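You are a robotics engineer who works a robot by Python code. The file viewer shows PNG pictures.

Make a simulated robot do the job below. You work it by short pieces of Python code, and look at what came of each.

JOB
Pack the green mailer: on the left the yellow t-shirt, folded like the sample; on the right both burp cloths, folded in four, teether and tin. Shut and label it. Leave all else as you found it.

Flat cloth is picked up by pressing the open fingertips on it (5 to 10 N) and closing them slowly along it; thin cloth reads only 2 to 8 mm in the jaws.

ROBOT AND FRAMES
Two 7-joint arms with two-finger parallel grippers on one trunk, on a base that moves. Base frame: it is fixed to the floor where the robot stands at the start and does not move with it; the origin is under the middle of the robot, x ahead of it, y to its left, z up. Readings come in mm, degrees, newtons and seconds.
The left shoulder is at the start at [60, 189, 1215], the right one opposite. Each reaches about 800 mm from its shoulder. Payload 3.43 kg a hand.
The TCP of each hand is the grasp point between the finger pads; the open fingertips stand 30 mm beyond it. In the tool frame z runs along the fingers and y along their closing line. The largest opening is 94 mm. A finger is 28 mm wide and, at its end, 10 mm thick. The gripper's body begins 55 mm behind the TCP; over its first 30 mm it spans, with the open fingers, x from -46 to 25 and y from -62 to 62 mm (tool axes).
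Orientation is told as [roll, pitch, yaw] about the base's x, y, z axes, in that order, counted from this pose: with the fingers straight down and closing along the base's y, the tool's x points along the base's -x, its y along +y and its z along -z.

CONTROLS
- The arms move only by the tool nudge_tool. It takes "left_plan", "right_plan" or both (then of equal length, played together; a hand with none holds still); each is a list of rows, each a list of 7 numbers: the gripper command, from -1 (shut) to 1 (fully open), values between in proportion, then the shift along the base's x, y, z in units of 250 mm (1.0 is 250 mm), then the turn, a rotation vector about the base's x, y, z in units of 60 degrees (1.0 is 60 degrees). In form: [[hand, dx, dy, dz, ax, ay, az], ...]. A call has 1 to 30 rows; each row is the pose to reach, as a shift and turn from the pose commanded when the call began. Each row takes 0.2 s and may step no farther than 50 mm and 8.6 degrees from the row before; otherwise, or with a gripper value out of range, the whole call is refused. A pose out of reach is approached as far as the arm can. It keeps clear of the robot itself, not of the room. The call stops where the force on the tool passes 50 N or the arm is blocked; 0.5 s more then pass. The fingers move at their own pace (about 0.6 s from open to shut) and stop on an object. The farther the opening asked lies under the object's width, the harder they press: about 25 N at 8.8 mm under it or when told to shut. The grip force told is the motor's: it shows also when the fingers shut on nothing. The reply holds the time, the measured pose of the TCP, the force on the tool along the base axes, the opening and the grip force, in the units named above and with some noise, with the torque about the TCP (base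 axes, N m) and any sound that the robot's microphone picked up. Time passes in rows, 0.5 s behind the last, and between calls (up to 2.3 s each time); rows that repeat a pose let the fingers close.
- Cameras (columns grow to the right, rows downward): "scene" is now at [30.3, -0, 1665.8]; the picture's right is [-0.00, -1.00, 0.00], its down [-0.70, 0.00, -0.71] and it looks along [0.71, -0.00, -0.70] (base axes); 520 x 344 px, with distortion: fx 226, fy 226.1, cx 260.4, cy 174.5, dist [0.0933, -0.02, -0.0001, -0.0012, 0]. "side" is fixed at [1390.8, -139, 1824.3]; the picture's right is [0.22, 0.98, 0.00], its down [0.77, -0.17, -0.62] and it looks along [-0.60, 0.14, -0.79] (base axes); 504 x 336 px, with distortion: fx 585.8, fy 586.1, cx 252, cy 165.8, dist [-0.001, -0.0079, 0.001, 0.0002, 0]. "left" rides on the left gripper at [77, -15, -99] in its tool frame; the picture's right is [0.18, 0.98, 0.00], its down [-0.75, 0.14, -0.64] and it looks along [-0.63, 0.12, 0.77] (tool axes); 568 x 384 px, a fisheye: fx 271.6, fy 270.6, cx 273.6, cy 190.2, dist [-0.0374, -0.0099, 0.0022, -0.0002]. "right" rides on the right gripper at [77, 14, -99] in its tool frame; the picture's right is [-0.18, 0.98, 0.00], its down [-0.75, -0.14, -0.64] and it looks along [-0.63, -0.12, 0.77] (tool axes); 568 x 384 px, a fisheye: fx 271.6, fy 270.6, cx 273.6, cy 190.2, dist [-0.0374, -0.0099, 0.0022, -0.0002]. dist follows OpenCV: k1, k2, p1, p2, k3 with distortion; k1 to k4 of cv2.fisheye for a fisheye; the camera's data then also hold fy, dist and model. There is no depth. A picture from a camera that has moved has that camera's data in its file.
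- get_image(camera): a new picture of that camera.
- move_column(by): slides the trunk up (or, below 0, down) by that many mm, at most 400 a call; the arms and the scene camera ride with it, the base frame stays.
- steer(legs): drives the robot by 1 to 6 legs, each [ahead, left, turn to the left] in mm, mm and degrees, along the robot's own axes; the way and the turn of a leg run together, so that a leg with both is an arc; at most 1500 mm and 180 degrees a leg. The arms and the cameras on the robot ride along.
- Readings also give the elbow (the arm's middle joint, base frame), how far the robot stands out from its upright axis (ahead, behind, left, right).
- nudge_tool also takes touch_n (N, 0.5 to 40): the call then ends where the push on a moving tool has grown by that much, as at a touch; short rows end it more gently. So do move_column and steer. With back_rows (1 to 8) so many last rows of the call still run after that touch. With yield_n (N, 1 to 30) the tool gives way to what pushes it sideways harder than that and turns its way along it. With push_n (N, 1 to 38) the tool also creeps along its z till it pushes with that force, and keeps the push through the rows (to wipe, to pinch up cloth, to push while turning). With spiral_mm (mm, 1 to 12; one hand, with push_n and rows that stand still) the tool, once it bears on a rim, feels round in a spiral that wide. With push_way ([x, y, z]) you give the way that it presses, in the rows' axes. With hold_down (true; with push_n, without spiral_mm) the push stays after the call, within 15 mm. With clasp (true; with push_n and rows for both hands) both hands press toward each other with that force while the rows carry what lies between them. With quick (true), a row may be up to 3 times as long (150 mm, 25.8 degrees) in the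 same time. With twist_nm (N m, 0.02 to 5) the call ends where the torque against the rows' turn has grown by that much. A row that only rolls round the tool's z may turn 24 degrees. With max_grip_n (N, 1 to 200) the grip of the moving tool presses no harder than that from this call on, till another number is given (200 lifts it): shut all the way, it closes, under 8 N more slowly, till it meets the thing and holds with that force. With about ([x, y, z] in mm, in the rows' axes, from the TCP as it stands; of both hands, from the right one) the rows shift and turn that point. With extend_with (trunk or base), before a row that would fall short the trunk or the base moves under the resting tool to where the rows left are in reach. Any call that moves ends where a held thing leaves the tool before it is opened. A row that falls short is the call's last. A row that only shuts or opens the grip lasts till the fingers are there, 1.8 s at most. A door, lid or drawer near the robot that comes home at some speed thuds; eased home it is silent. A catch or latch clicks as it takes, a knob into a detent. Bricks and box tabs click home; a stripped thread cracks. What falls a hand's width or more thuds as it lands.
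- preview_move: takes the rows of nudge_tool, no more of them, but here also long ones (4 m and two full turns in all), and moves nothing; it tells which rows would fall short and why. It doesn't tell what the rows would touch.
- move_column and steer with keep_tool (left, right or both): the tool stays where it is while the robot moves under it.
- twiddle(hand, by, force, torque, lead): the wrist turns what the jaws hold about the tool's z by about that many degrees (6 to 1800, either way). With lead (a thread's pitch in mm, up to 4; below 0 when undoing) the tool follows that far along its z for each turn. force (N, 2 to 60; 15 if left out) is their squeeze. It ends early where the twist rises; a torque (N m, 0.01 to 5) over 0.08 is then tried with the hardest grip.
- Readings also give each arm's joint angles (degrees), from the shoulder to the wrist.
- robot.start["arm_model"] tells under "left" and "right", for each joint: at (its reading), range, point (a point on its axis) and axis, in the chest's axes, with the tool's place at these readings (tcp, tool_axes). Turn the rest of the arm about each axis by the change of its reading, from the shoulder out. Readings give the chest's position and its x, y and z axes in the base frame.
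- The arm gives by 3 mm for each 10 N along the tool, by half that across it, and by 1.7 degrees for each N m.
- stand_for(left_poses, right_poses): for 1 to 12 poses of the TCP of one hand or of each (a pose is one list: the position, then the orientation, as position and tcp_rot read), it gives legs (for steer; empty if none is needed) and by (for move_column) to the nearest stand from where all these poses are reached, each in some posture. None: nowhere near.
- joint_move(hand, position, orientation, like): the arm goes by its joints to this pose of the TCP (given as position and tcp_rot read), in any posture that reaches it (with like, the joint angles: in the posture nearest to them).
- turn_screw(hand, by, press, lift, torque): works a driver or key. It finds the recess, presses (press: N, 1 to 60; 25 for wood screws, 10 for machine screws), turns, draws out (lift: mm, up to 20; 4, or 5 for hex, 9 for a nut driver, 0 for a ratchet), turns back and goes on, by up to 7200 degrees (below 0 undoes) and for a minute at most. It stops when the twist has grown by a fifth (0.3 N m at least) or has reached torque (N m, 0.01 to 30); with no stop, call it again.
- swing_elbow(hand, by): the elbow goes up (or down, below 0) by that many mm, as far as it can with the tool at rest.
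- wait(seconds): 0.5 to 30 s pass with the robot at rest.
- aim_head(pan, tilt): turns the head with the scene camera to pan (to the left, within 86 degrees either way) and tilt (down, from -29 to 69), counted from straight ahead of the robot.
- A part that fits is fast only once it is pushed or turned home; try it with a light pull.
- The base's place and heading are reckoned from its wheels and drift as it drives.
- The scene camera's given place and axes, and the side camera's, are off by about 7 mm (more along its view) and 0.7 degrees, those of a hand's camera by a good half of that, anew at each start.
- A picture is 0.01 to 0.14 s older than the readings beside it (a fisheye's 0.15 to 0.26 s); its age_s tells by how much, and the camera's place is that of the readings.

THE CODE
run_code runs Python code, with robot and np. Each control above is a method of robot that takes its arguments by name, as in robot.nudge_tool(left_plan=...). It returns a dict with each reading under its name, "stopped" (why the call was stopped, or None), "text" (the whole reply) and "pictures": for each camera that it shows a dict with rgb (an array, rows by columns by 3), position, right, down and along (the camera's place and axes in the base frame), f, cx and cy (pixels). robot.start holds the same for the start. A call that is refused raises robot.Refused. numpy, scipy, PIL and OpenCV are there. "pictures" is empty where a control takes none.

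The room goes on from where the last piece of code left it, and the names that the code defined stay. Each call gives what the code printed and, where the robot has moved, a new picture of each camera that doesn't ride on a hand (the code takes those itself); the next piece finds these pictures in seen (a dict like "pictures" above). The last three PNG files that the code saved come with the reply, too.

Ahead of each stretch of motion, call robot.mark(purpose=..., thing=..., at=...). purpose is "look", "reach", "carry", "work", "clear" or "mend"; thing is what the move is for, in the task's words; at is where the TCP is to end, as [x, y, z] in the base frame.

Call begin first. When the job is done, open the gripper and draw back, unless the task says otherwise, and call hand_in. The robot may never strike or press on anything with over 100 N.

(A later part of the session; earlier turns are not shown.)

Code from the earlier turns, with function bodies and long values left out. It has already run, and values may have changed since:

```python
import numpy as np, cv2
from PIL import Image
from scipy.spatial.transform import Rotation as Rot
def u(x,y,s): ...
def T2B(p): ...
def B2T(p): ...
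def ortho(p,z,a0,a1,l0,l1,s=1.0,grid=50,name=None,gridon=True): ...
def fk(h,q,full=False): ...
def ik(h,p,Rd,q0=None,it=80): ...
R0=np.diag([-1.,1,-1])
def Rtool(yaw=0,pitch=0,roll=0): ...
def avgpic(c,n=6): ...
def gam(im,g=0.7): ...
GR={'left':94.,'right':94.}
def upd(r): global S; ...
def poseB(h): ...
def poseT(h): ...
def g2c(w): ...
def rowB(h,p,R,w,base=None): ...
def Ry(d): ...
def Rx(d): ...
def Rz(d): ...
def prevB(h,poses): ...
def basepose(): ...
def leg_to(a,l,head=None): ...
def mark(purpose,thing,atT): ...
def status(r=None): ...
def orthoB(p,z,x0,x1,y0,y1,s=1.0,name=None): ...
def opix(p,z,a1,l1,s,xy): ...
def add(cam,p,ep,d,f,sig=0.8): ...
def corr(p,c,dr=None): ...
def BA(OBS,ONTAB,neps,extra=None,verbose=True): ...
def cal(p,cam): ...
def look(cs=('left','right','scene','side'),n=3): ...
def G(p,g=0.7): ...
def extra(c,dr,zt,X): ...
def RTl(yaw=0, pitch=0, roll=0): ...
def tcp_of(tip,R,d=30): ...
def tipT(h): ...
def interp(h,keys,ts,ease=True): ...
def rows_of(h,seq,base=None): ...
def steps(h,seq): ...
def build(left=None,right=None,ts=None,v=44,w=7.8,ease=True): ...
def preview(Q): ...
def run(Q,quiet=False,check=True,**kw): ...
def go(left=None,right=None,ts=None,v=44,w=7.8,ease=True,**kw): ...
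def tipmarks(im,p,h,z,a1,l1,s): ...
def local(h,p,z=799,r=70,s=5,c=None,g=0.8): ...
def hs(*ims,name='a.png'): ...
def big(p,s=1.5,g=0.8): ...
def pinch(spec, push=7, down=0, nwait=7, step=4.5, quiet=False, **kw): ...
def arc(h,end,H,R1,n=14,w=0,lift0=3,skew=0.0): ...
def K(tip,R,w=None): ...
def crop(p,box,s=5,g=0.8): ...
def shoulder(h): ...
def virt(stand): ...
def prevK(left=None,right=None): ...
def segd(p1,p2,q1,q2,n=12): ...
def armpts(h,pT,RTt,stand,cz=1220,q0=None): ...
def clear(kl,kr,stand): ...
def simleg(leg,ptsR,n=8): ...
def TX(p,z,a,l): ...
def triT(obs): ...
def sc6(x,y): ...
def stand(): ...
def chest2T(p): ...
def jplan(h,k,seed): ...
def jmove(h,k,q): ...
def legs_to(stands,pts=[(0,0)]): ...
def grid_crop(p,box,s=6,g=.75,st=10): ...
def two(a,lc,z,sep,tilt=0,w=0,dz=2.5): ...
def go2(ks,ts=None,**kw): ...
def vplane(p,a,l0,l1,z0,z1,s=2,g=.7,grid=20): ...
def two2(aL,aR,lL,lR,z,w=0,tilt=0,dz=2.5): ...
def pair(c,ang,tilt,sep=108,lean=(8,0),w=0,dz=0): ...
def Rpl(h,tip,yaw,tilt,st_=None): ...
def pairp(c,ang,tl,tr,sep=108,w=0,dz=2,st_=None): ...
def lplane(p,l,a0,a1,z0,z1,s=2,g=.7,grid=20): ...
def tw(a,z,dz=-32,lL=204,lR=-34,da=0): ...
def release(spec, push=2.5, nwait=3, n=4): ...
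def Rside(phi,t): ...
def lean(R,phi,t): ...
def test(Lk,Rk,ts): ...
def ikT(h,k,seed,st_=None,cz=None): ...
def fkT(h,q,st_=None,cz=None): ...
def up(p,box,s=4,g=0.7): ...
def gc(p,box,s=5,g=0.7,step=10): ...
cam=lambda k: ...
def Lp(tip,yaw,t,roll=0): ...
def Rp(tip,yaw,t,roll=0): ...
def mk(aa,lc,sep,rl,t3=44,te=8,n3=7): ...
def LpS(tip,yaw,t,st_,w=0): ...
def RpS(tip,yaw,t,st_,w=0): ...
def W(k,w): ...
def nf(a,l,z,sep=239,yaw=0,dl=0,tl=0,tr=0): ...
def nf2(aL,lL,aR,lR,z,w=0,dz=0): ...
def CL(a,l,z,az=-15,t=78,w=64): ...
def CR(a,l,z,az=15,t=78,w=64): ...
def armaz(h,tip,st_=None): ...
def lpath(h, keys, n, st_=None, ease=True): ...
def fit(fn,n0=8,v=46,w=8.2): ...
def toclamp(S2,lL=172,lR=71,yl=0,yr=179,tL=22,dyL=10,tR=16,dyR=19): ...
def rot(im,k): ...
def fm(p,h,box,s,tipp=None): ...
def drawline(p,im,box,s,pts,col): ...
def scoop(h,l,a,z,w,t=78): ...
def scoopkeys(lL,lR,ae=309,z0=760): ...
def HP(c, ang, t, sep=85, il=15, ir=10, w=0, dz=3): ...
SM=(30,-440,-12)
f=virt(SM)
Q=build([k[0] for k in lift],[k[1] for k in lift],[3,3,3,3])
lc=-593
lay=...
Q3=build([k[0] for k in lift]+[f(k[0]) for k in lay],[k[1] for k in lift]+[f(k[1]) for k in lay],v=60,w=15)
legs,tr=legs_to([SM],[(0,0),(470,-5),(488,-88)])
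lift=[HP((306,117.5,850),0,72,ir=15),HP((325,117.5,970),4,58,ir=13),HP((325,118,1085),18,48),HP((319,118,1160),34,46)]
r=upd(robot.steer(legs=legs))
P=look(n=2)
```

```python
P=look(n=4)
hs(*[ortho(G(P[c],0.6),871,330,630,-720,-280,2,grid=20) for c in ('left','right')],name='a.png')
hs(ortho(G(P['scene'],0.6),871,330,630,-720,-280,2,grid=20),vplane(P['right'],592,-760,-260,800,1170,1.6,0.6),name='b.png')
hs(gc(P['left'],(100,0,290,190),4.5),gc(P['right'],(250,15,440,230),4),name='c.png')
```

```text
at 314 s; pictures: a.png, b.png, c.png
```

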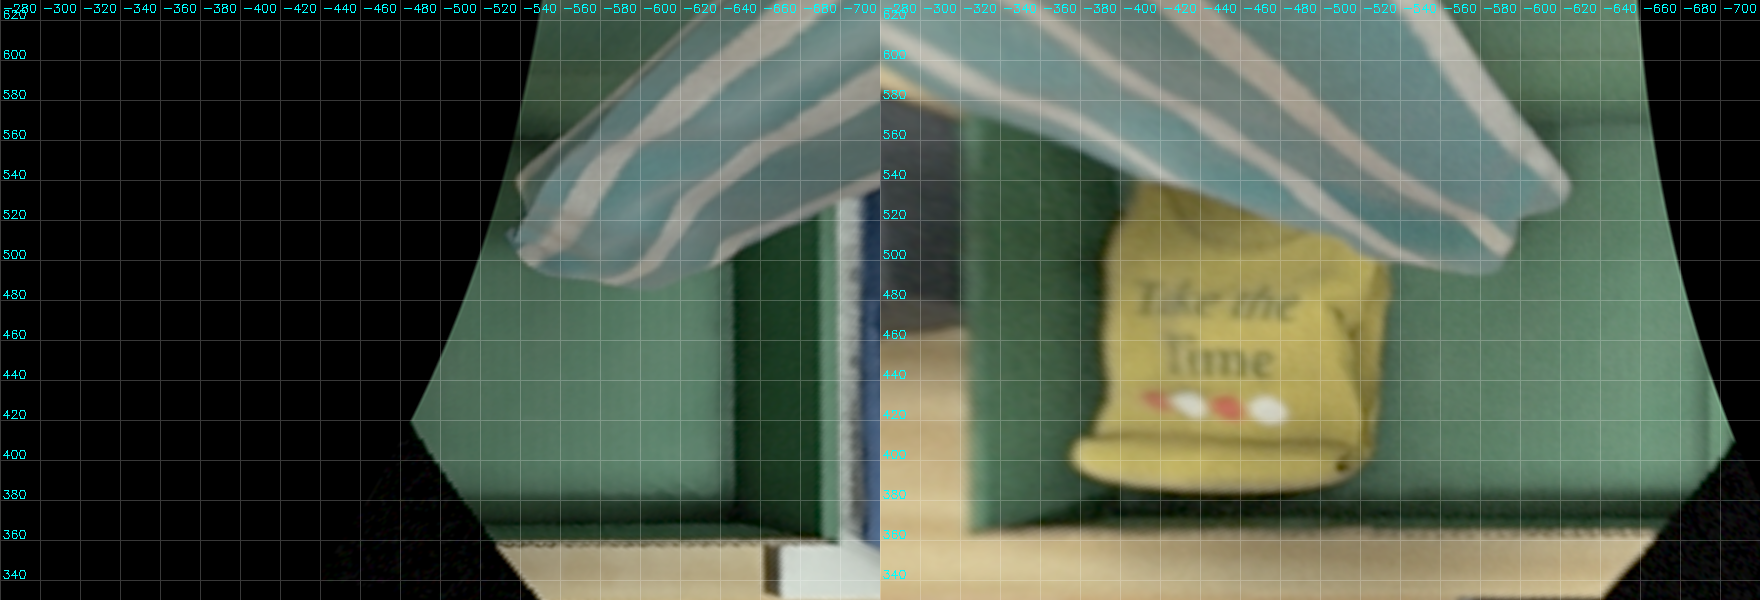

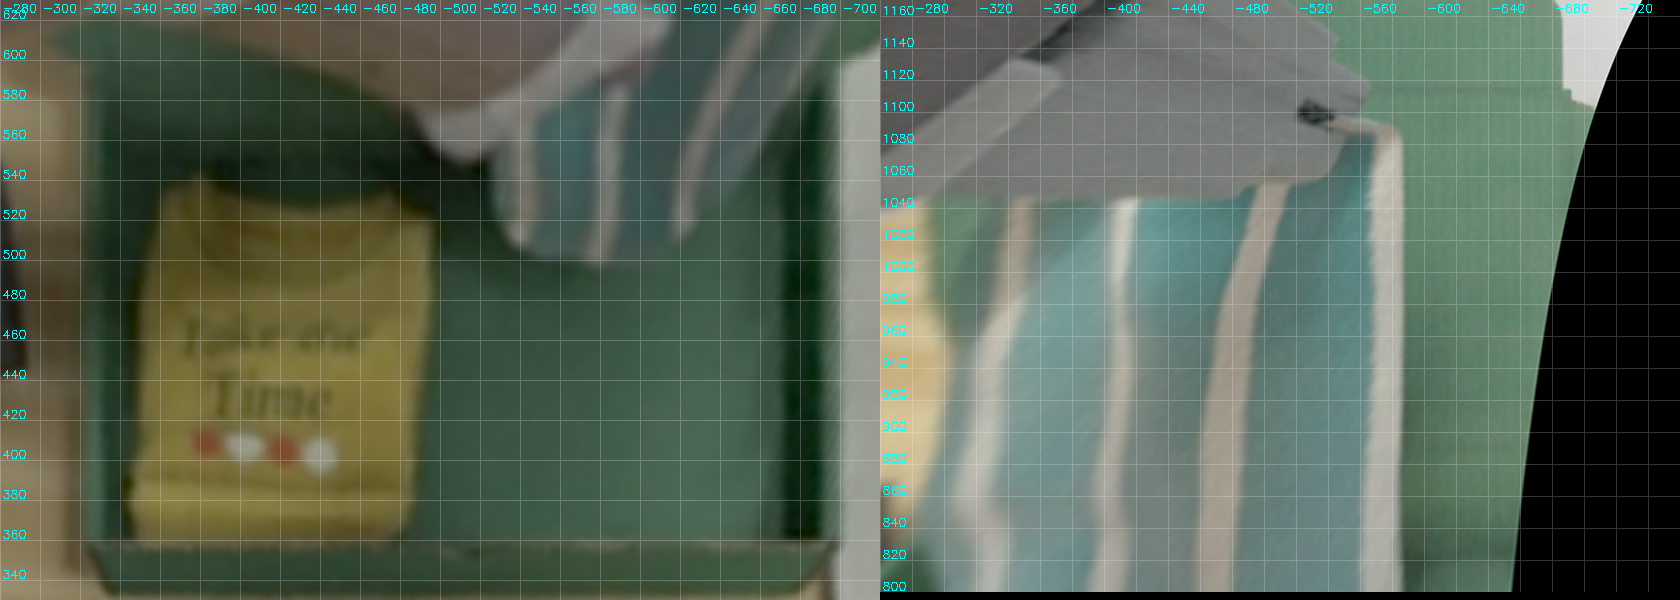

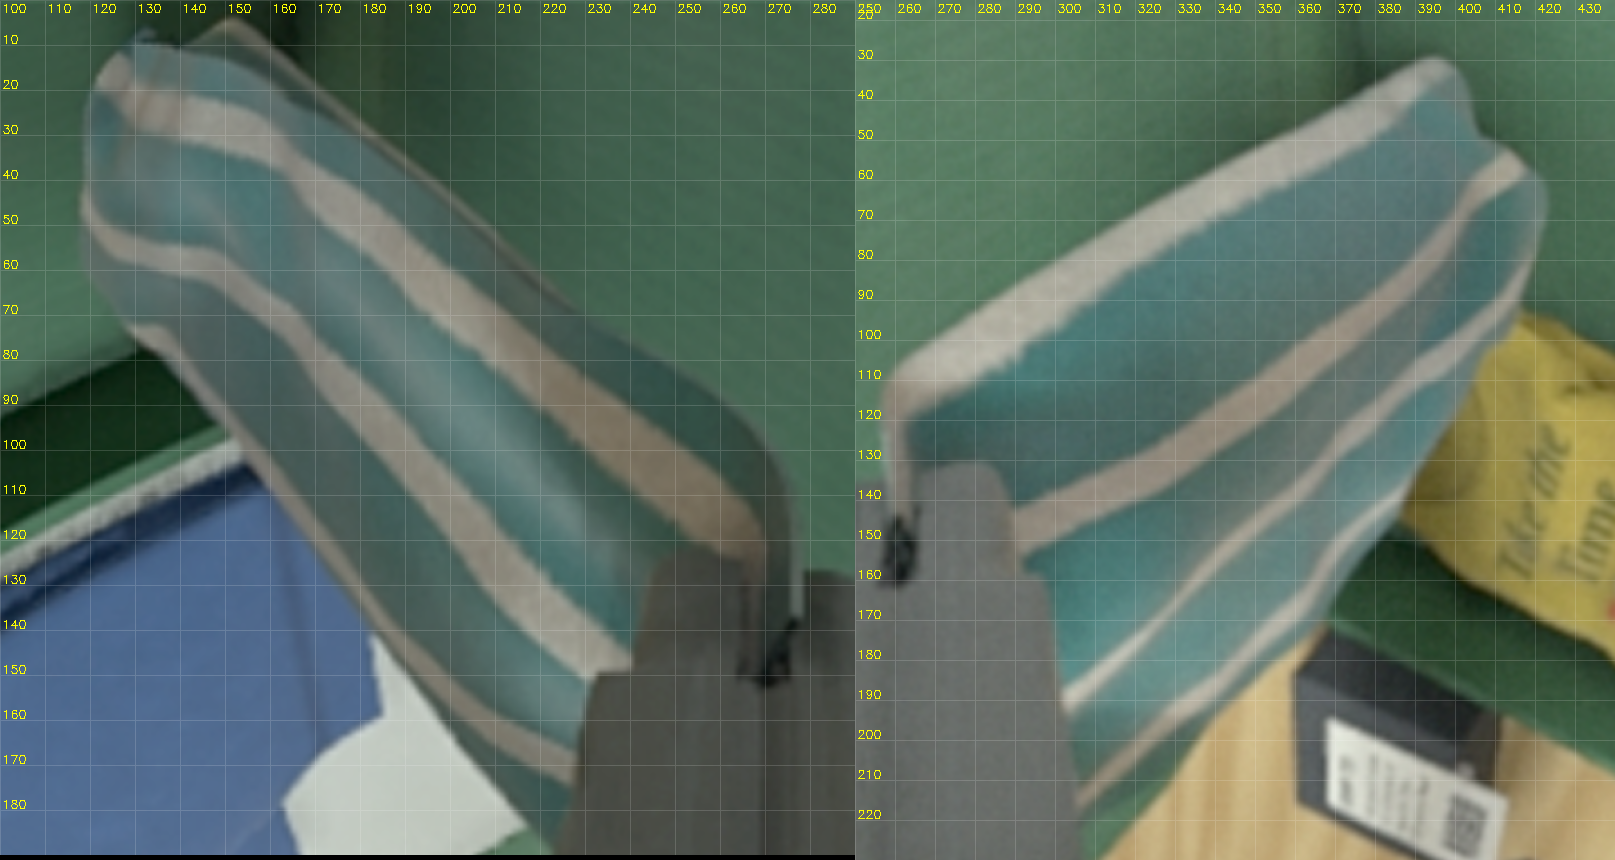

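```python
lc=-592
lay=[HP((535,lc,1125),0,46),HP((552,lc,1054),0,46),HP((510,lc,1038),0,44),HP((462,lc,982),0,39),HP((413,lc,922),0,34)]
mark('work','teal burp cloth',lay[-1][0][0])
r=go2(lay,[4,4,3,4,5])
P=look(n=3)
hs(P['left']['rgb'],P['right']['rgb'],name='a.png')
hs(*[ortho(G(P[c],0.6),803,360,610,-700,-480,2.6,grid=20) for c in ('scene','left','right')],name='b.png')
Image.fromarray(crop(P['side'],(130,130,300,300),5,0.7)).save('c.png')
```

```text
rows 20
  | left joints allow a turn about the tool's z of: [100.0, -270.0]
  | right joints allow a turn about the tool's z of: [250.0, -110.0]
  | stops so far: 1
left T [ 396.5 -540.4  946.3] rpy [ 35.1 -12.4 -98.4] z-axis [ 0.54 -0.26 -0.8 ] F [-0.6 -1.1  0.4] w 3.6 gf 19.5 q [-42  23  52 103  31 -35 -71]
right T [ 396.1 -639.1  950.2] rpy [-34.3  -8.1  95.6] z-axis [ 0.55  0.17 -0.82] F [-0.   1.6 -1.6] w 2.9 gf 16.6 q [ -3  26  44 116 -23 -40 -80]
base [  32.1 -439.1] -12.2 chest z 1224.8 t 319.2
at 319 s; pictures: scene, side, a.png, b.png, c.png
```

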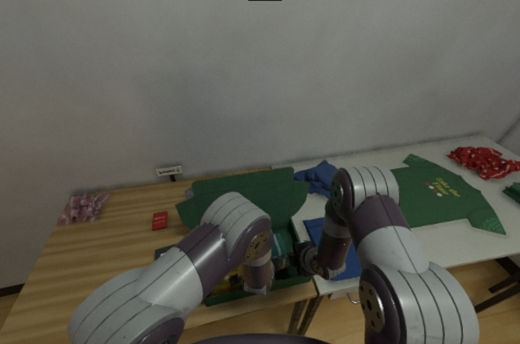

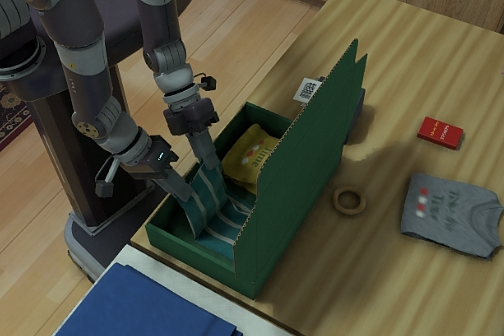

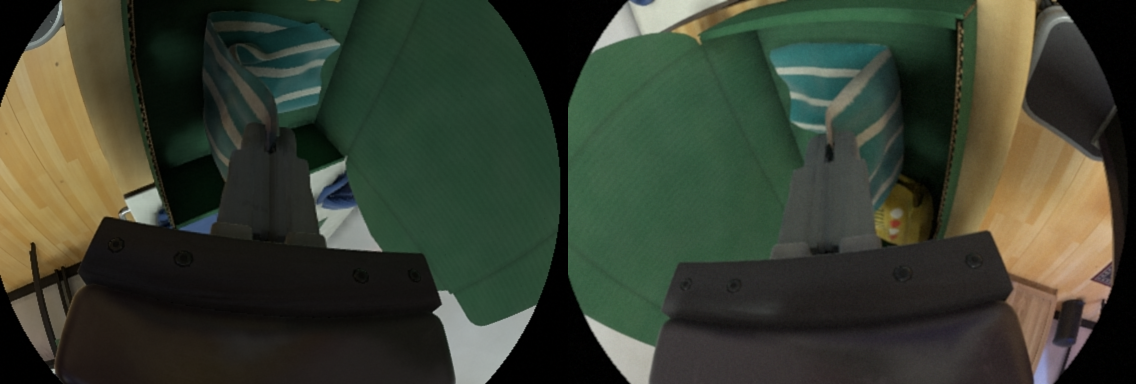

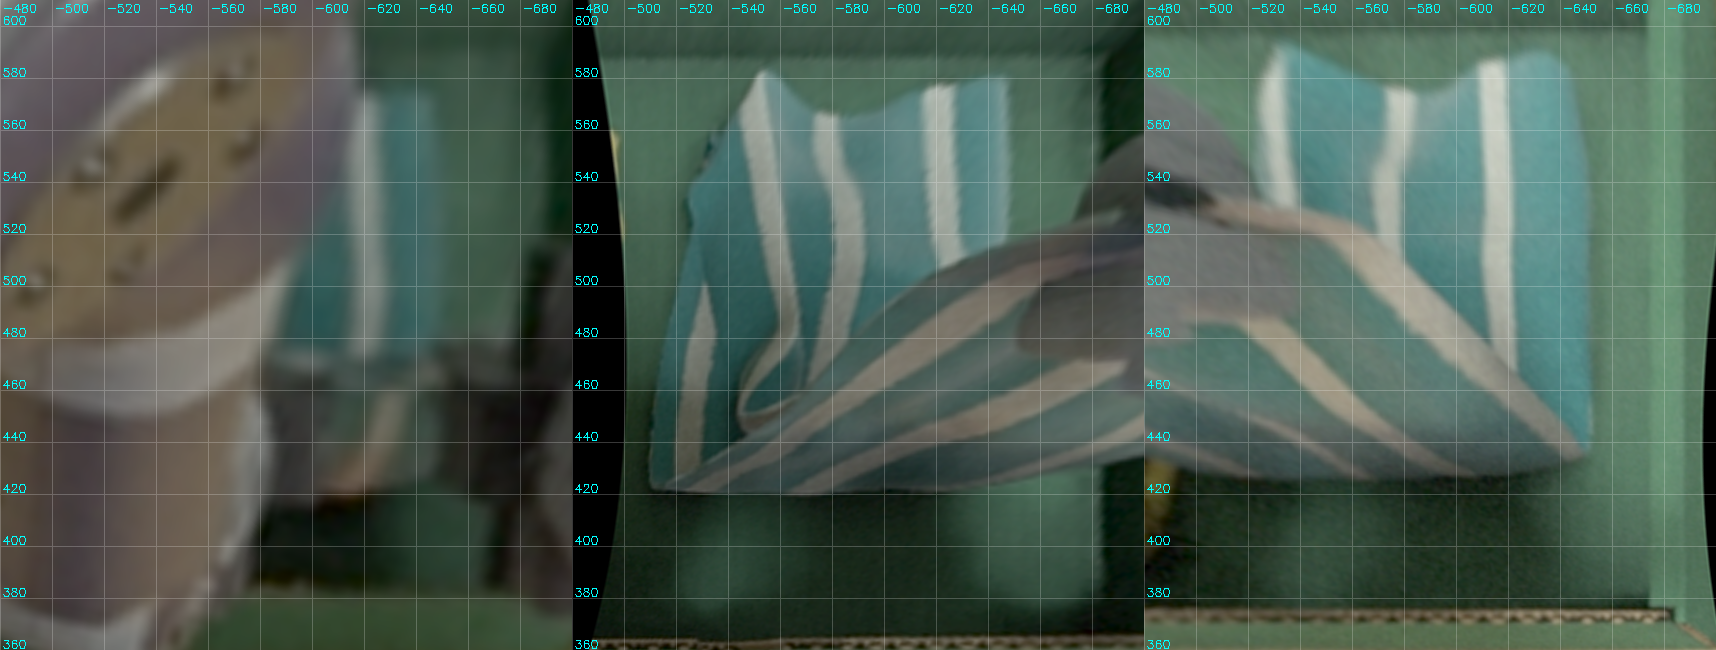

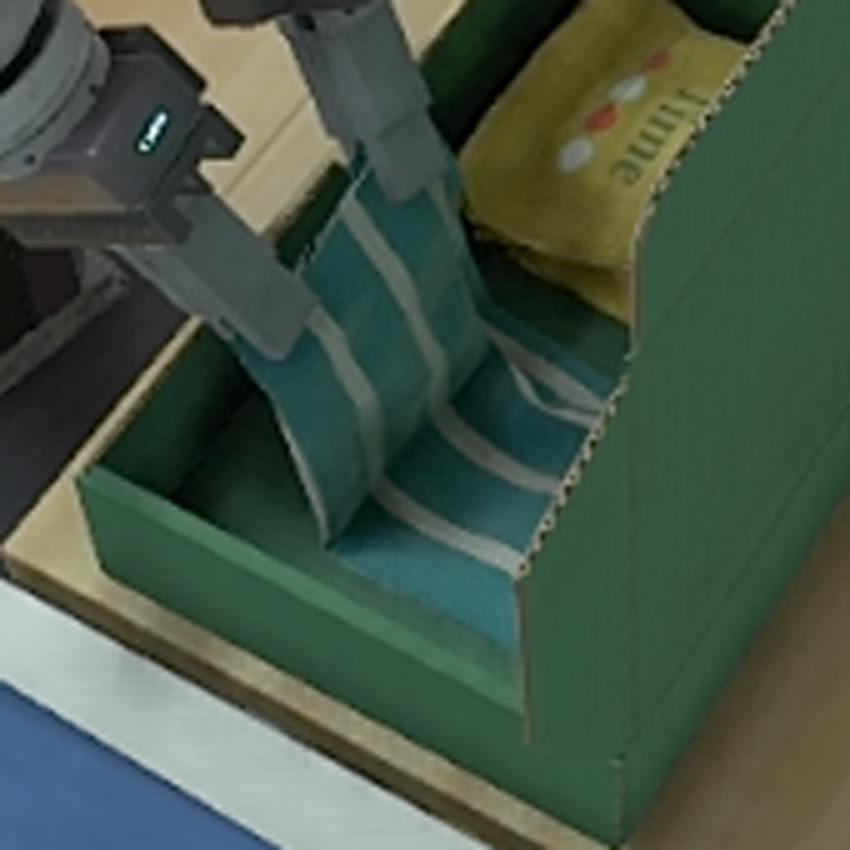

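```python
lay=[HP((470,lc+2,872),0,32),HP((525,lc+4,832),0,29),HP((549,lc+5,815),0,28),HP((550,lc+5,814),0,28),HP((553,lc+5,815),0,28,w=20),HP((560,lc+5,828),0,29,w=22),HP((552,lc+5,865),0,31,w=24),HP((500,lc+5,950),0,36,w=30)]
Q=build([k[0] for k in lay],[k[1] for k in lay],[3,3,3,1,3,2,2,4]); print(len(Q['left']),preview(Q)[:300])
mark('work','teal burp cloth',lay[3][0][0])
r=run({h:s[:10] for h,s in Q.items()},quiet=True)
mark('clear','teal burp cloth',lay[-1][0][0])
r=run({h:s[10:] for h,s in Q.items()})
P=look(n=3)
hs(P['left']['rgb'],P['right']['rgb'],name='a.png')
hs(*[ortho(G(P[c],0.6),812,360,610,-700,-480,2.6,grid=20) for c in ('scene','left','right')],name='b.png')
Image.fromarray(crop(P['side'],(130,130,300,300),5,0.7)).save('c.png')
```

```text
21 every row is in reach
rows 11
  | left joints allow a turn about the tool's z of: [90.0, -290.0]
  | right joints allow a turn about the tool's z of: [240.0, -160.0]
  | stops so far: 1
left T [ 482.7 -536.5  971.1] rpy [ 36.8 -11.8 -98.8] z-axis [ 0.57 -0.25 -0.78] F [-0.7 -1.3  0.2] w 30.4 gf 0.2 q [-30  24  48  96  26 -26 -80]
right T [ 482.7 -634.5  976.2] rpy [-36.6  -8.1  95.6] z-axis [ 0.58  0.17 -0.79] F [-0.1  1.7 -1.5] w 30.0 gf 0.1 q [ -6  30  34 106 -28 -29 -69]
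base [  32.2 -439.1] -12.2 chest z 1225.0 t 324.7
at 325 s; pictures: scene, side, a.png, b.png, c.png
```

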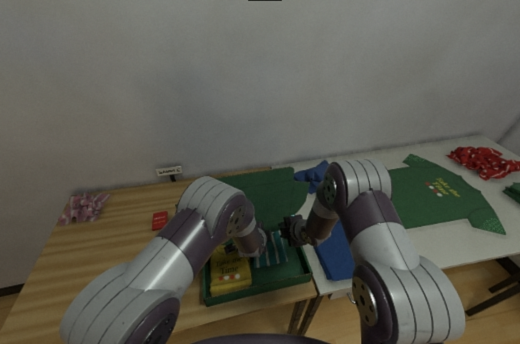

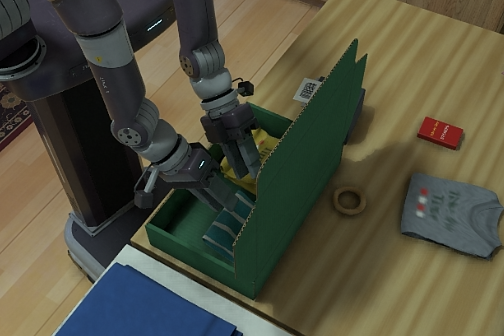

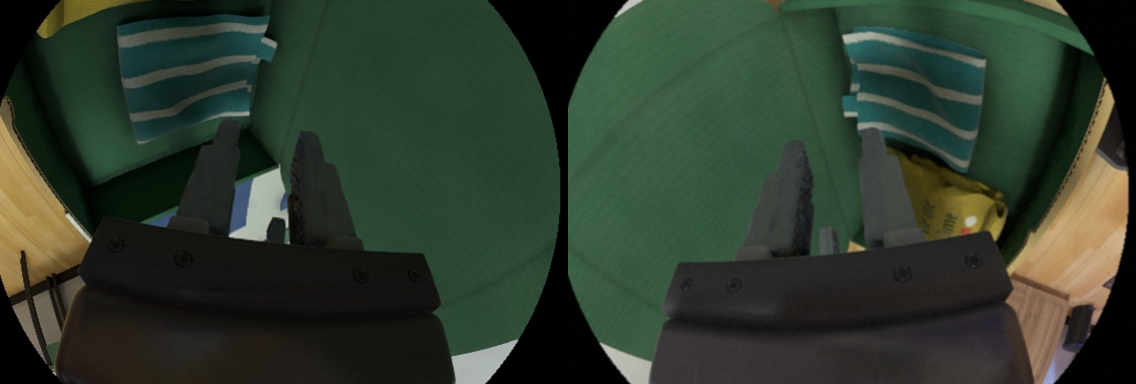

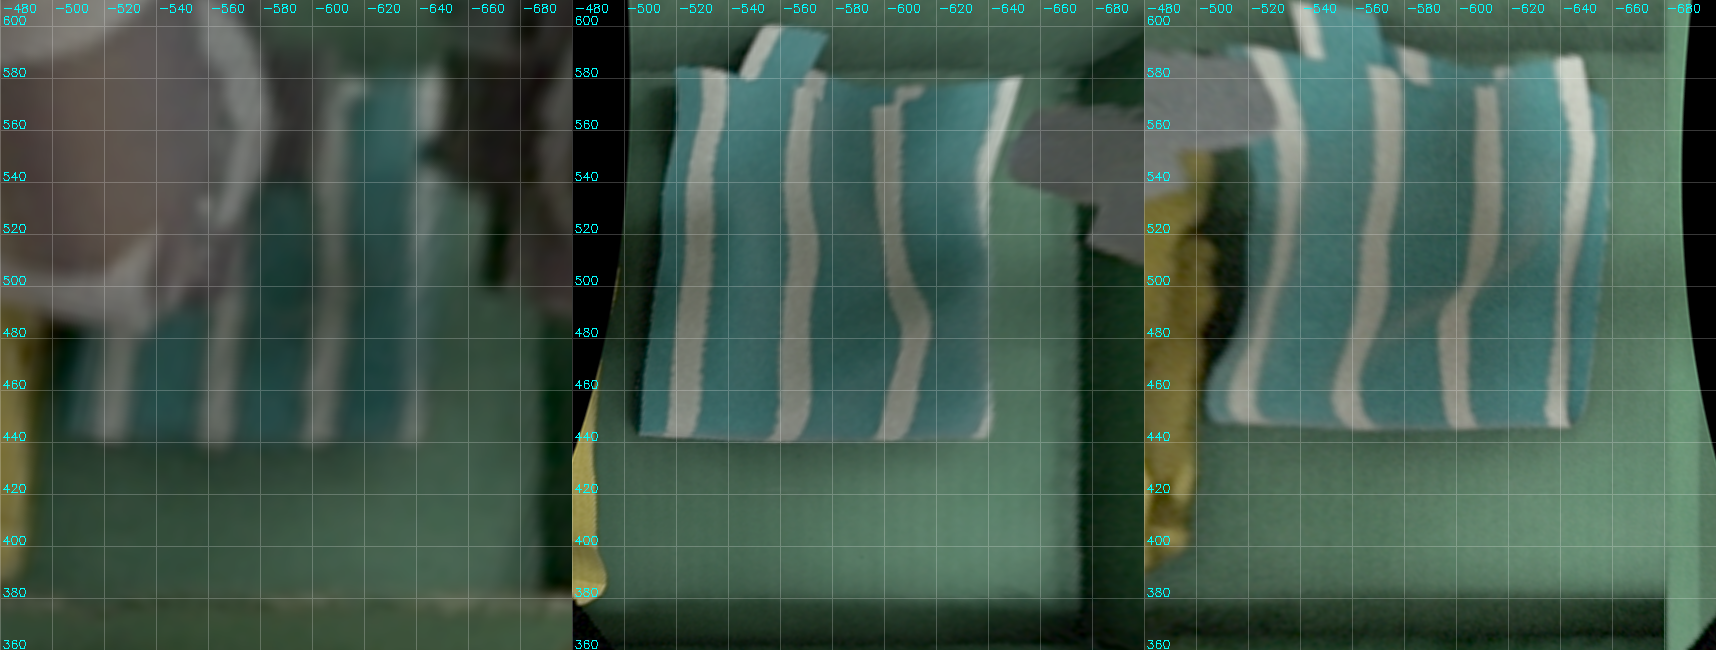

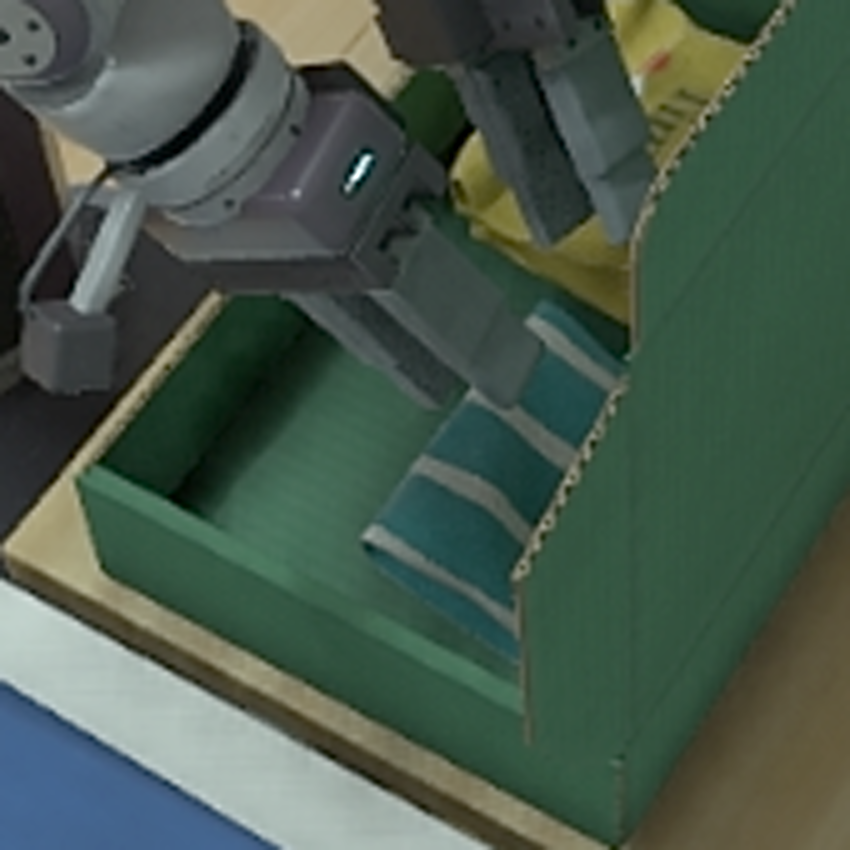

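```python
def rf(pT):
    s=stand(); return tuple((Rz(-s[2])@(np.array(pT,float)-[s[0],s[1],0]))[:2])
def camT(h):
    p,R=poseT(h); return p+R@np.array([77,-15 if h=='left' else 14,-99])
pts=[rf(tipT('left')),rf(tipT('right')),rf(camT('right')),(270,250),(270,-250)]
SP=(350,-48,20)
legs,tr=legs_to([(60,-160,15),SP],pts); print(np.round(legs,1)); print(np.round(tr).reshape(len(tr),-1))
Pk=look(('scene',),3); Image.fromarray(ortho(G(Pk['scene'],0.7),805,780,1030,90,320,3,grid=20)).save('a.png')
```

```text
[[ 35.  280.9  27.2]
 [310.4  19.6   5. ]]
[[ 500. -544.  500. -629.  421. -727.  349. -252.  243. -740.]
 [ 528. -420.  539. -505.  472. -611.  344. -148.  297. -645.]
 [ 542. -293.  562. -376.  509. -490.  327.  -45.  339. -545.]
 [ 540. -166.  571. -246.  531. -365.  297.   55.  368. -439.]
 [ 524.  -40.  563. -115.  538. -238.  256.  151.  386. -332.]
 [ 524.  -40.  563. -115.  538. -238.  256.  151.  386. -332.]
 [ 595.   -4.  636.  -79.  613. -202.  323.  181.  463. -299.]
 [ 664.   33.  707.  -41.  687. -165.  389.  212.  539. -264.]
 [ 733.   72.  778.   -1.  760. -125.  454.  245.  614. -228.]
 [ 802.  112.  847.   40.  833.  -85.  518.  279.  689. -191.]]
at 325 s; pictures: a.png
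```

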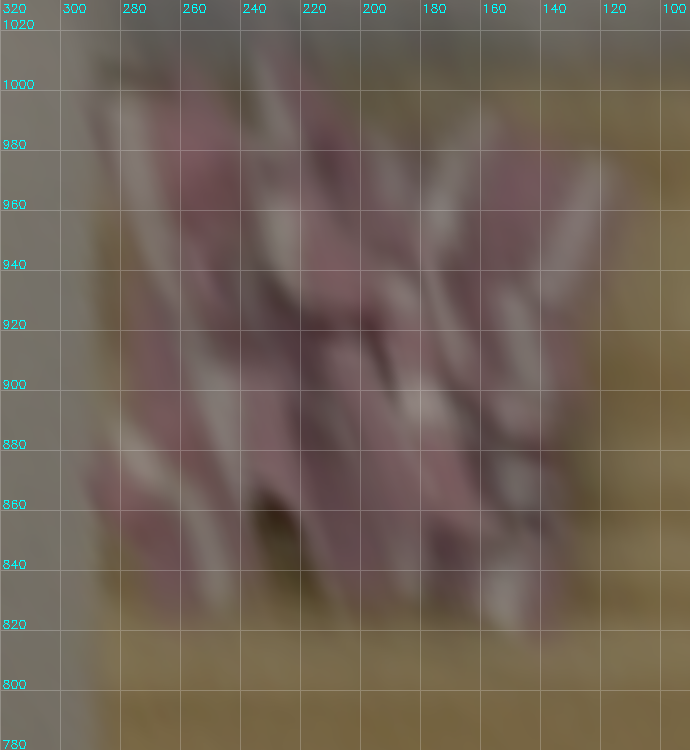

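```python
legs,tr=legs_to([(18,-172,15),SP],pts); print(np.round(legs,1)); print(np.round(tr).reshape(len(tr),-1))
mark('reach','pink burp cloth',(790,110,975))
r=upd(robot.steer(legs=legs)); status(r)
P=look(n=3)
hs(P['left']['rgb'],P['right']['rgb'],name='a.png')
hs(*[ortho(G(P[c],0.7),800,790,1030,100,310,2.8,grid=20) for c in ('scene','left','right')],name='b.png')
```

```text
[[ -7.7 269.9  27.2]
 [354.   18.4   5. ]]
[[ 500. -544.  500. -629.  421. -727.  349. -252.  243. -740.]
 [ 517. -421.  528. -506.  461. -612.  333. -149.  286. -646.]
 [ 520. -297.  541. -380.  487. -493.  305.  -48.  317. -548.]
 [ 508. -173.  538. -253.  498. -372.  265.   48.  336. -447.]
 [ 482.  -52.  521. -127.  496. -250.  214.  139.  344. -344.]
 [ 482.  -52.  521. -127.  496. -250.  214.  139.  344. -344.]
 [ 563.  -13.  604.  -88.  581. -212.  291.  172.  431. -308.]
 [ 644.   27.  686.  -47.  666. -171.  368.  206.  518. -271.]
 [ 723.   69.  767.   -4.  750. -129.  443.  242.  604. -232.]
 [ 802.  112.  847.   40.  833.  -85.  518.  279.  689. -191.]]
  | stops so far: 1
left T [782.4 112.1 970.5] rpy [ 36.7 -11.8 -66.5] z-axis [ 0.61  0.09 -0.78] F [ 0.  -1.3  0.4] w 30.4 gf 0.0 q [-30  24  48  96  26 -26 -80]
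right T [834.8  28.8 975.2] rpy [-36.3  -8.  127.9] z-axis [ 0.4   0.45 -0.8 ] F [-1.4  1.6 -1.8] w 30.0 gf 0.0 q [ -6  30  34 106 -28 -29 -69]
base [346.9 -47.9] 20.3 chest z 1224.8 t 329.1
at 329 s; pictures: scene, side, a.png, b.png
```

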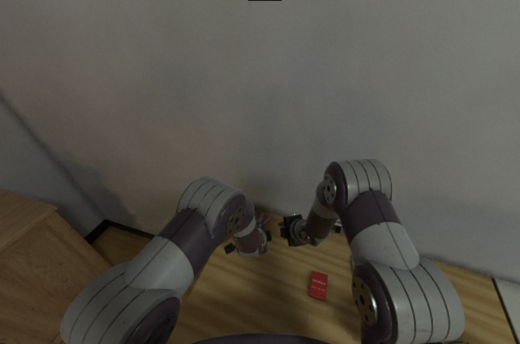

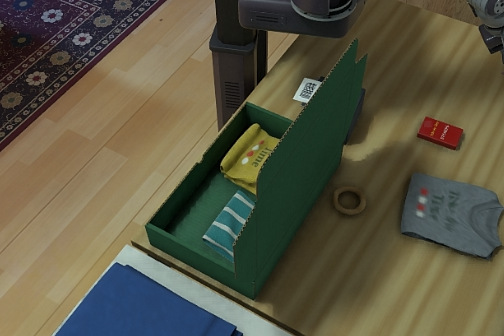

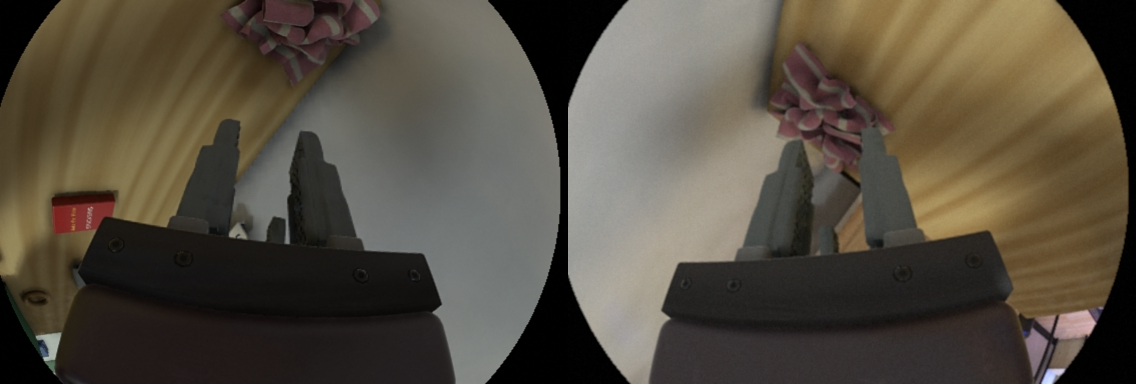

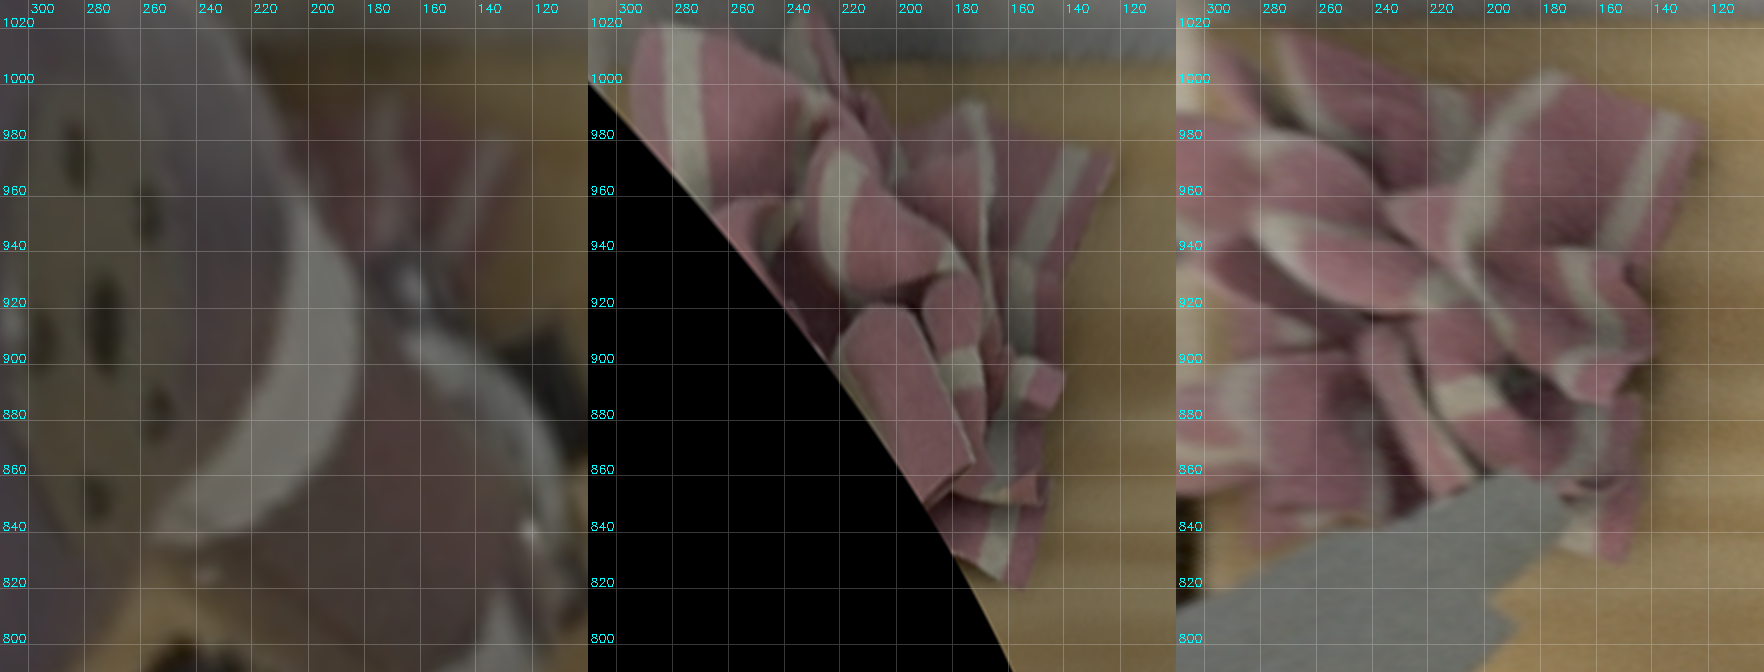

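```python
def decomp(h):
    p,R=poseT(h); z=R[:,2]; t=np.degrees(np.arccos(-z[2])); az=np.degrees(np.arctan2(z[1],z[0]))
    R0_=lean(R,az,-t); yaw=np.degrees(Rot.from_matrix(R0_@R0.T).as_rotvec()[2])
    return yaw,t,(az-armaz(h,tipT(h))+180)%360-180
yl,tl,ol=decomp('left'); yr,tr_,or_=decomp('right'); print(yl,tl,ol,yr,tr_,or_)
kl=[(0,tipT('left'),yl,tl,ol,30),(0.35,(822,195,940),-78,32,0,30),(0.8,(842,258,905),-88,4,0,30),(1,(843,264,875),-90,0,0,30)]
kr=[(0,tipT('right'),yr,tr_,or_,30),(0.35,(845,90,940),112,32,0,30),(0.8,(843,150,905),94,8,0,30),(1,(843,156,875),90,4,0,30)]
Q=fit(lambda n:{'left':lpath('left',kl,n),'right':lpath('right',kr,n)},n0=12)
print(len(Q['left']),preview(Q)[:400],[clear(a,b,stand())[2] for a,b in zip(Q['left'][::2],Q['right'][::2])])
mark('reach','pink burp cloth',(843,264,905))
r=run(Q)
if r:
  P=look(n=3)
  hs(P['left']['rgb'],P['right']['rgb'],name='a.png')
  hs(local('left',P['left'],799,70,5),local('right',P['right'],801,70,5),name='b.png')
```

```text
-62.57374031025992 38.294854124520775 12.403737602849048 125.27365860146577 37.05237537890434 15.578603113048189
12 every row is in reach [138, 142, 142, 129, 118, 115]
rows 12
  | left joints allow a turn about the tool's z of: [70.0, -270.0]
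  | right joints allow a turn about the tool's z of: [210.0, -120.0]
  | stops so far: 1
left T [842.4 263.8 905.4] rpy [  0.3  -0.2 -90. ] z-axis [ 0.01 -0.   -1.  ] F [-0.1  0.3  0. ] w 30.4 gf 0.2 q [  -7   64   17   57    0   42 -103]
right T [840.9 154.9 905.7] rpy [-2.8 -2.8 90.1] z-axis [ 0.05  0.05 -1.  ] F [-0.1  0.1 -0.1] w 30.0 gf 0.1 q [-24  63  15  63   0  35 -46]
base [346.9 -47.9] 20.3 chest z 1228.0 t 332.8
at 333 s; pictures: scene, side, a.png, b.png
```

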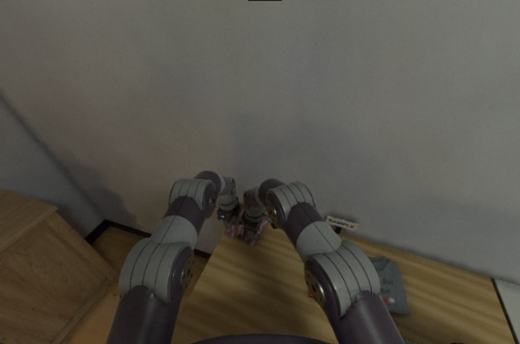

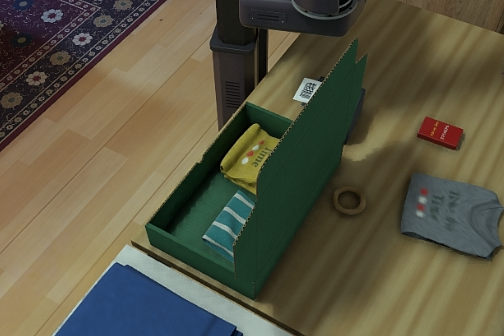

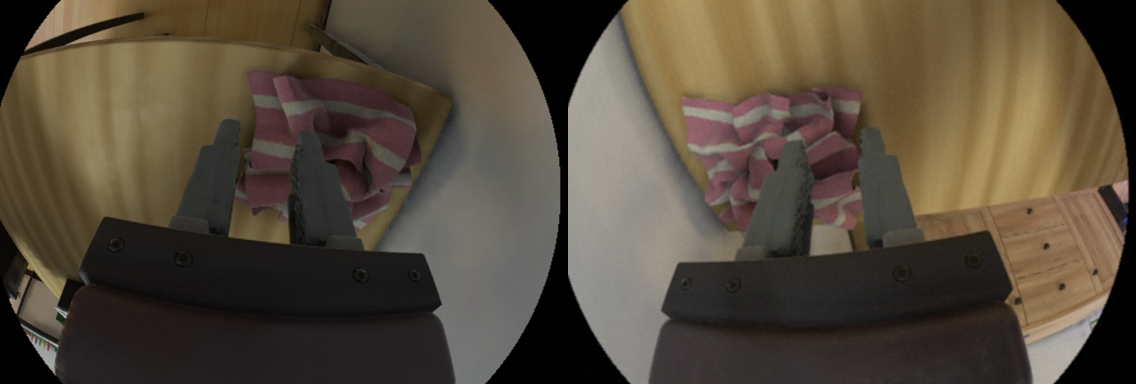

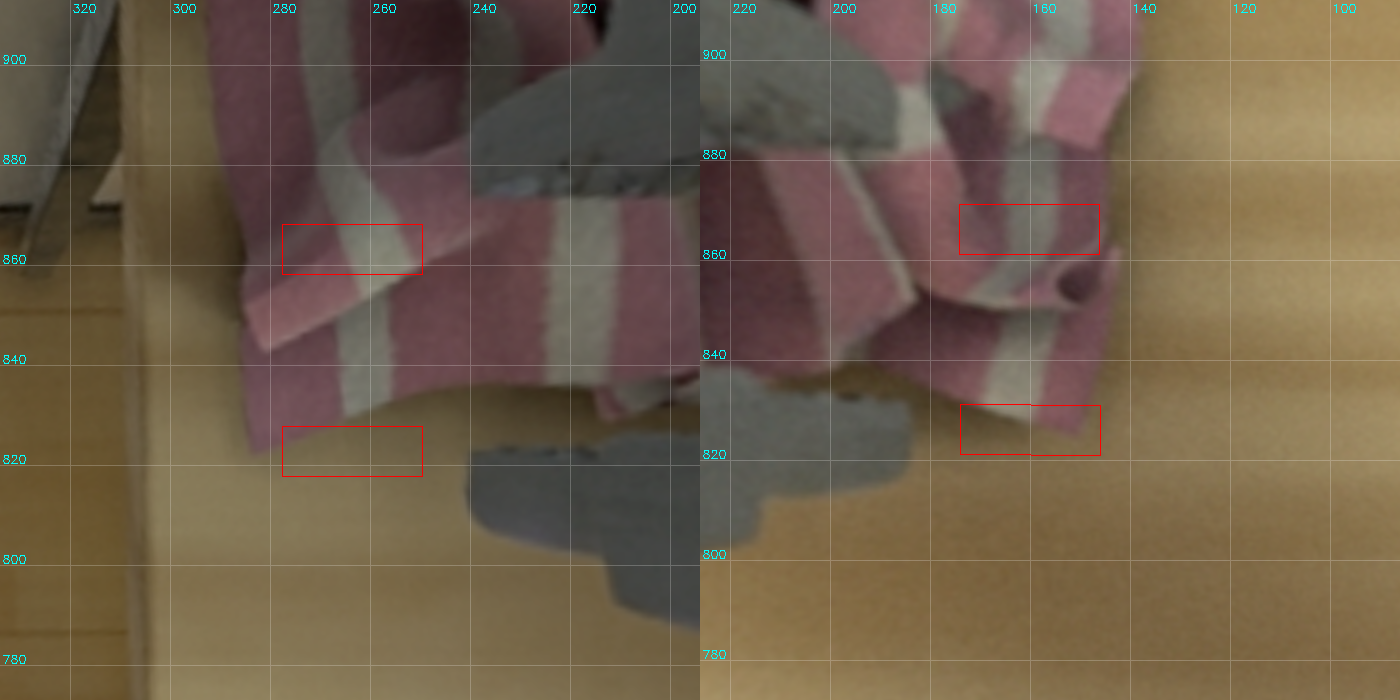

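```python
P=look(n=6)
hs(gc(P['left'],(225,55,345,235),5,0.6,20),gc(P['right'],(210,75,320,235),5.6,0.7,20),name='a.png')
Image.fromarray(gc(P['scene'],(215,205,285,255),12,0.6,1000)).save('b.png')
```

```text
at 333 s; pictures: a.png, b.png
```

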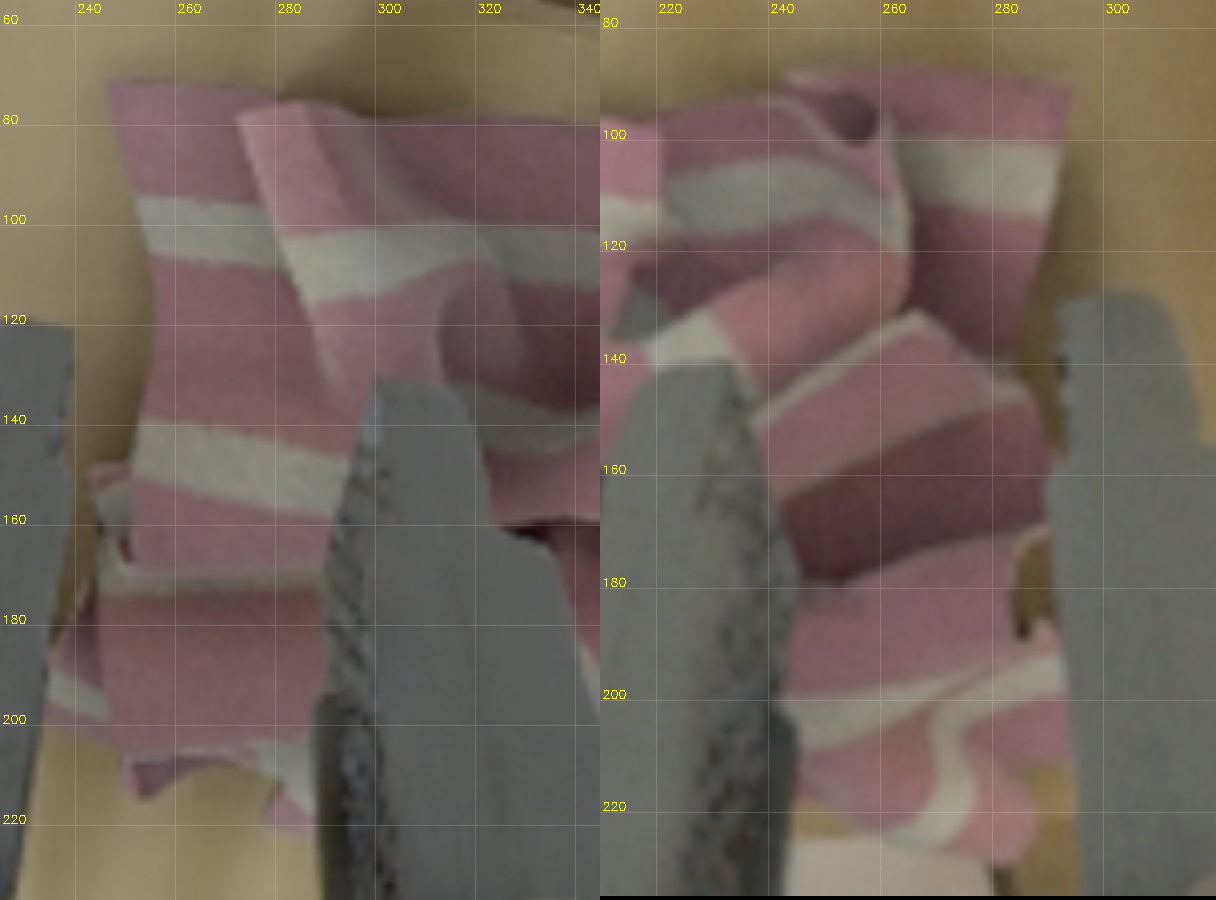

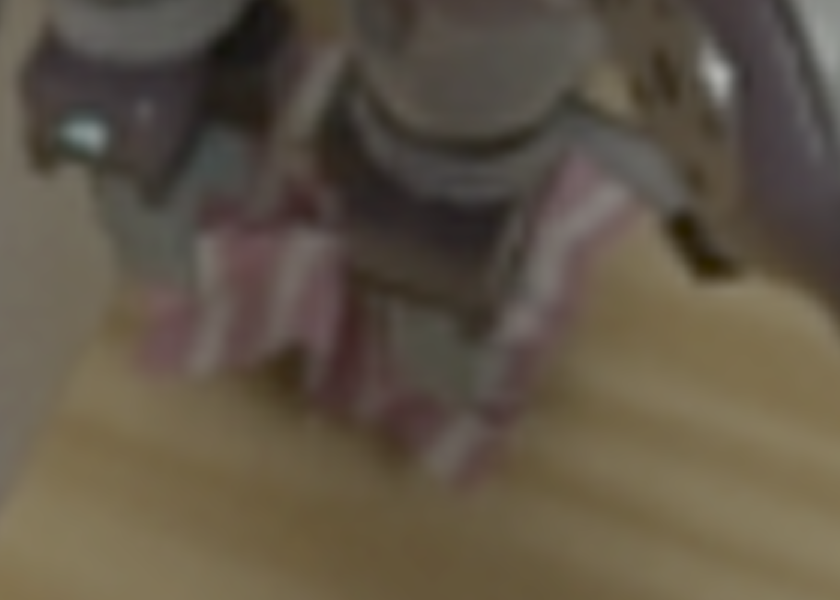

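```python
RL=RTl(-84,0,-4); RR=RTl(84,0,4)
ks=[(K((832,268,835),RL,6),K((835,160,837),RR,6)),(K((832,268,810),RL,3),K((835,160,812),RR,3))]
print([clear(a,b,stand()) for a,b in ks])
mark('work','pink burp cloth',(790,270,828))
r=go2(ks,[3,2],quiet=True)
def drag(spec,push=3,nwait=5,n=8):
    Q={}
    for h,sh in spec.items():
        p,R=poseT(h); sh=np.array(sh,float); Q[h]=[(p,R,GR[h])]*nwait+[(p+sh*(i+1)/n,R,GR[h]) for i in range(n)]
    return run(Q,check=False,push_n=push)
r=drag({'left':(-48,2,0),'right':(-42,-36,0)})
P=look(('left','right'),n=3)
hs(local('left',P['left'],799,70,5),local('right',P['right'],801,70,5),name='b.png')
hs(P['left']['rgb'],P['right']['rgb'],name='a.png')
```

```text
[(0, 0, 125, (np.int64(4), np.int64(4))), (0, 0, 125, (np.int64(4), np.int64(4)))]
rows 13
  | left joints allow a turn about the tool's z of: [60.0, -280.0]
  | right joints allow a turn about the tool's z of: [220.0, -120.0]
  | stops so far: 1
left T [785.8 271.  827.7] rpy [ -0.3  -3.8 -84.2] z-axis [ 0.   -0.07 -1.  ] F [ 2.8 -2.1  5.1] w 2.6 gf 0.8 q [  -3   67   24   60    7   30 -107]
right T [794.1 125.2 829.9] rpy [-0.1 -4.  84.1] z-axis [ 0.01  0.07 -1.  ] F [2.7 3.9 6.7] w 3.0 gf 1.3 q [-24  65  23  67   6  22 -46]
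base [347.  -47.9] 20.3 chest z 1228.2 t 337.7
at 338 s; pictures: scene, side, b.png, a.png
```

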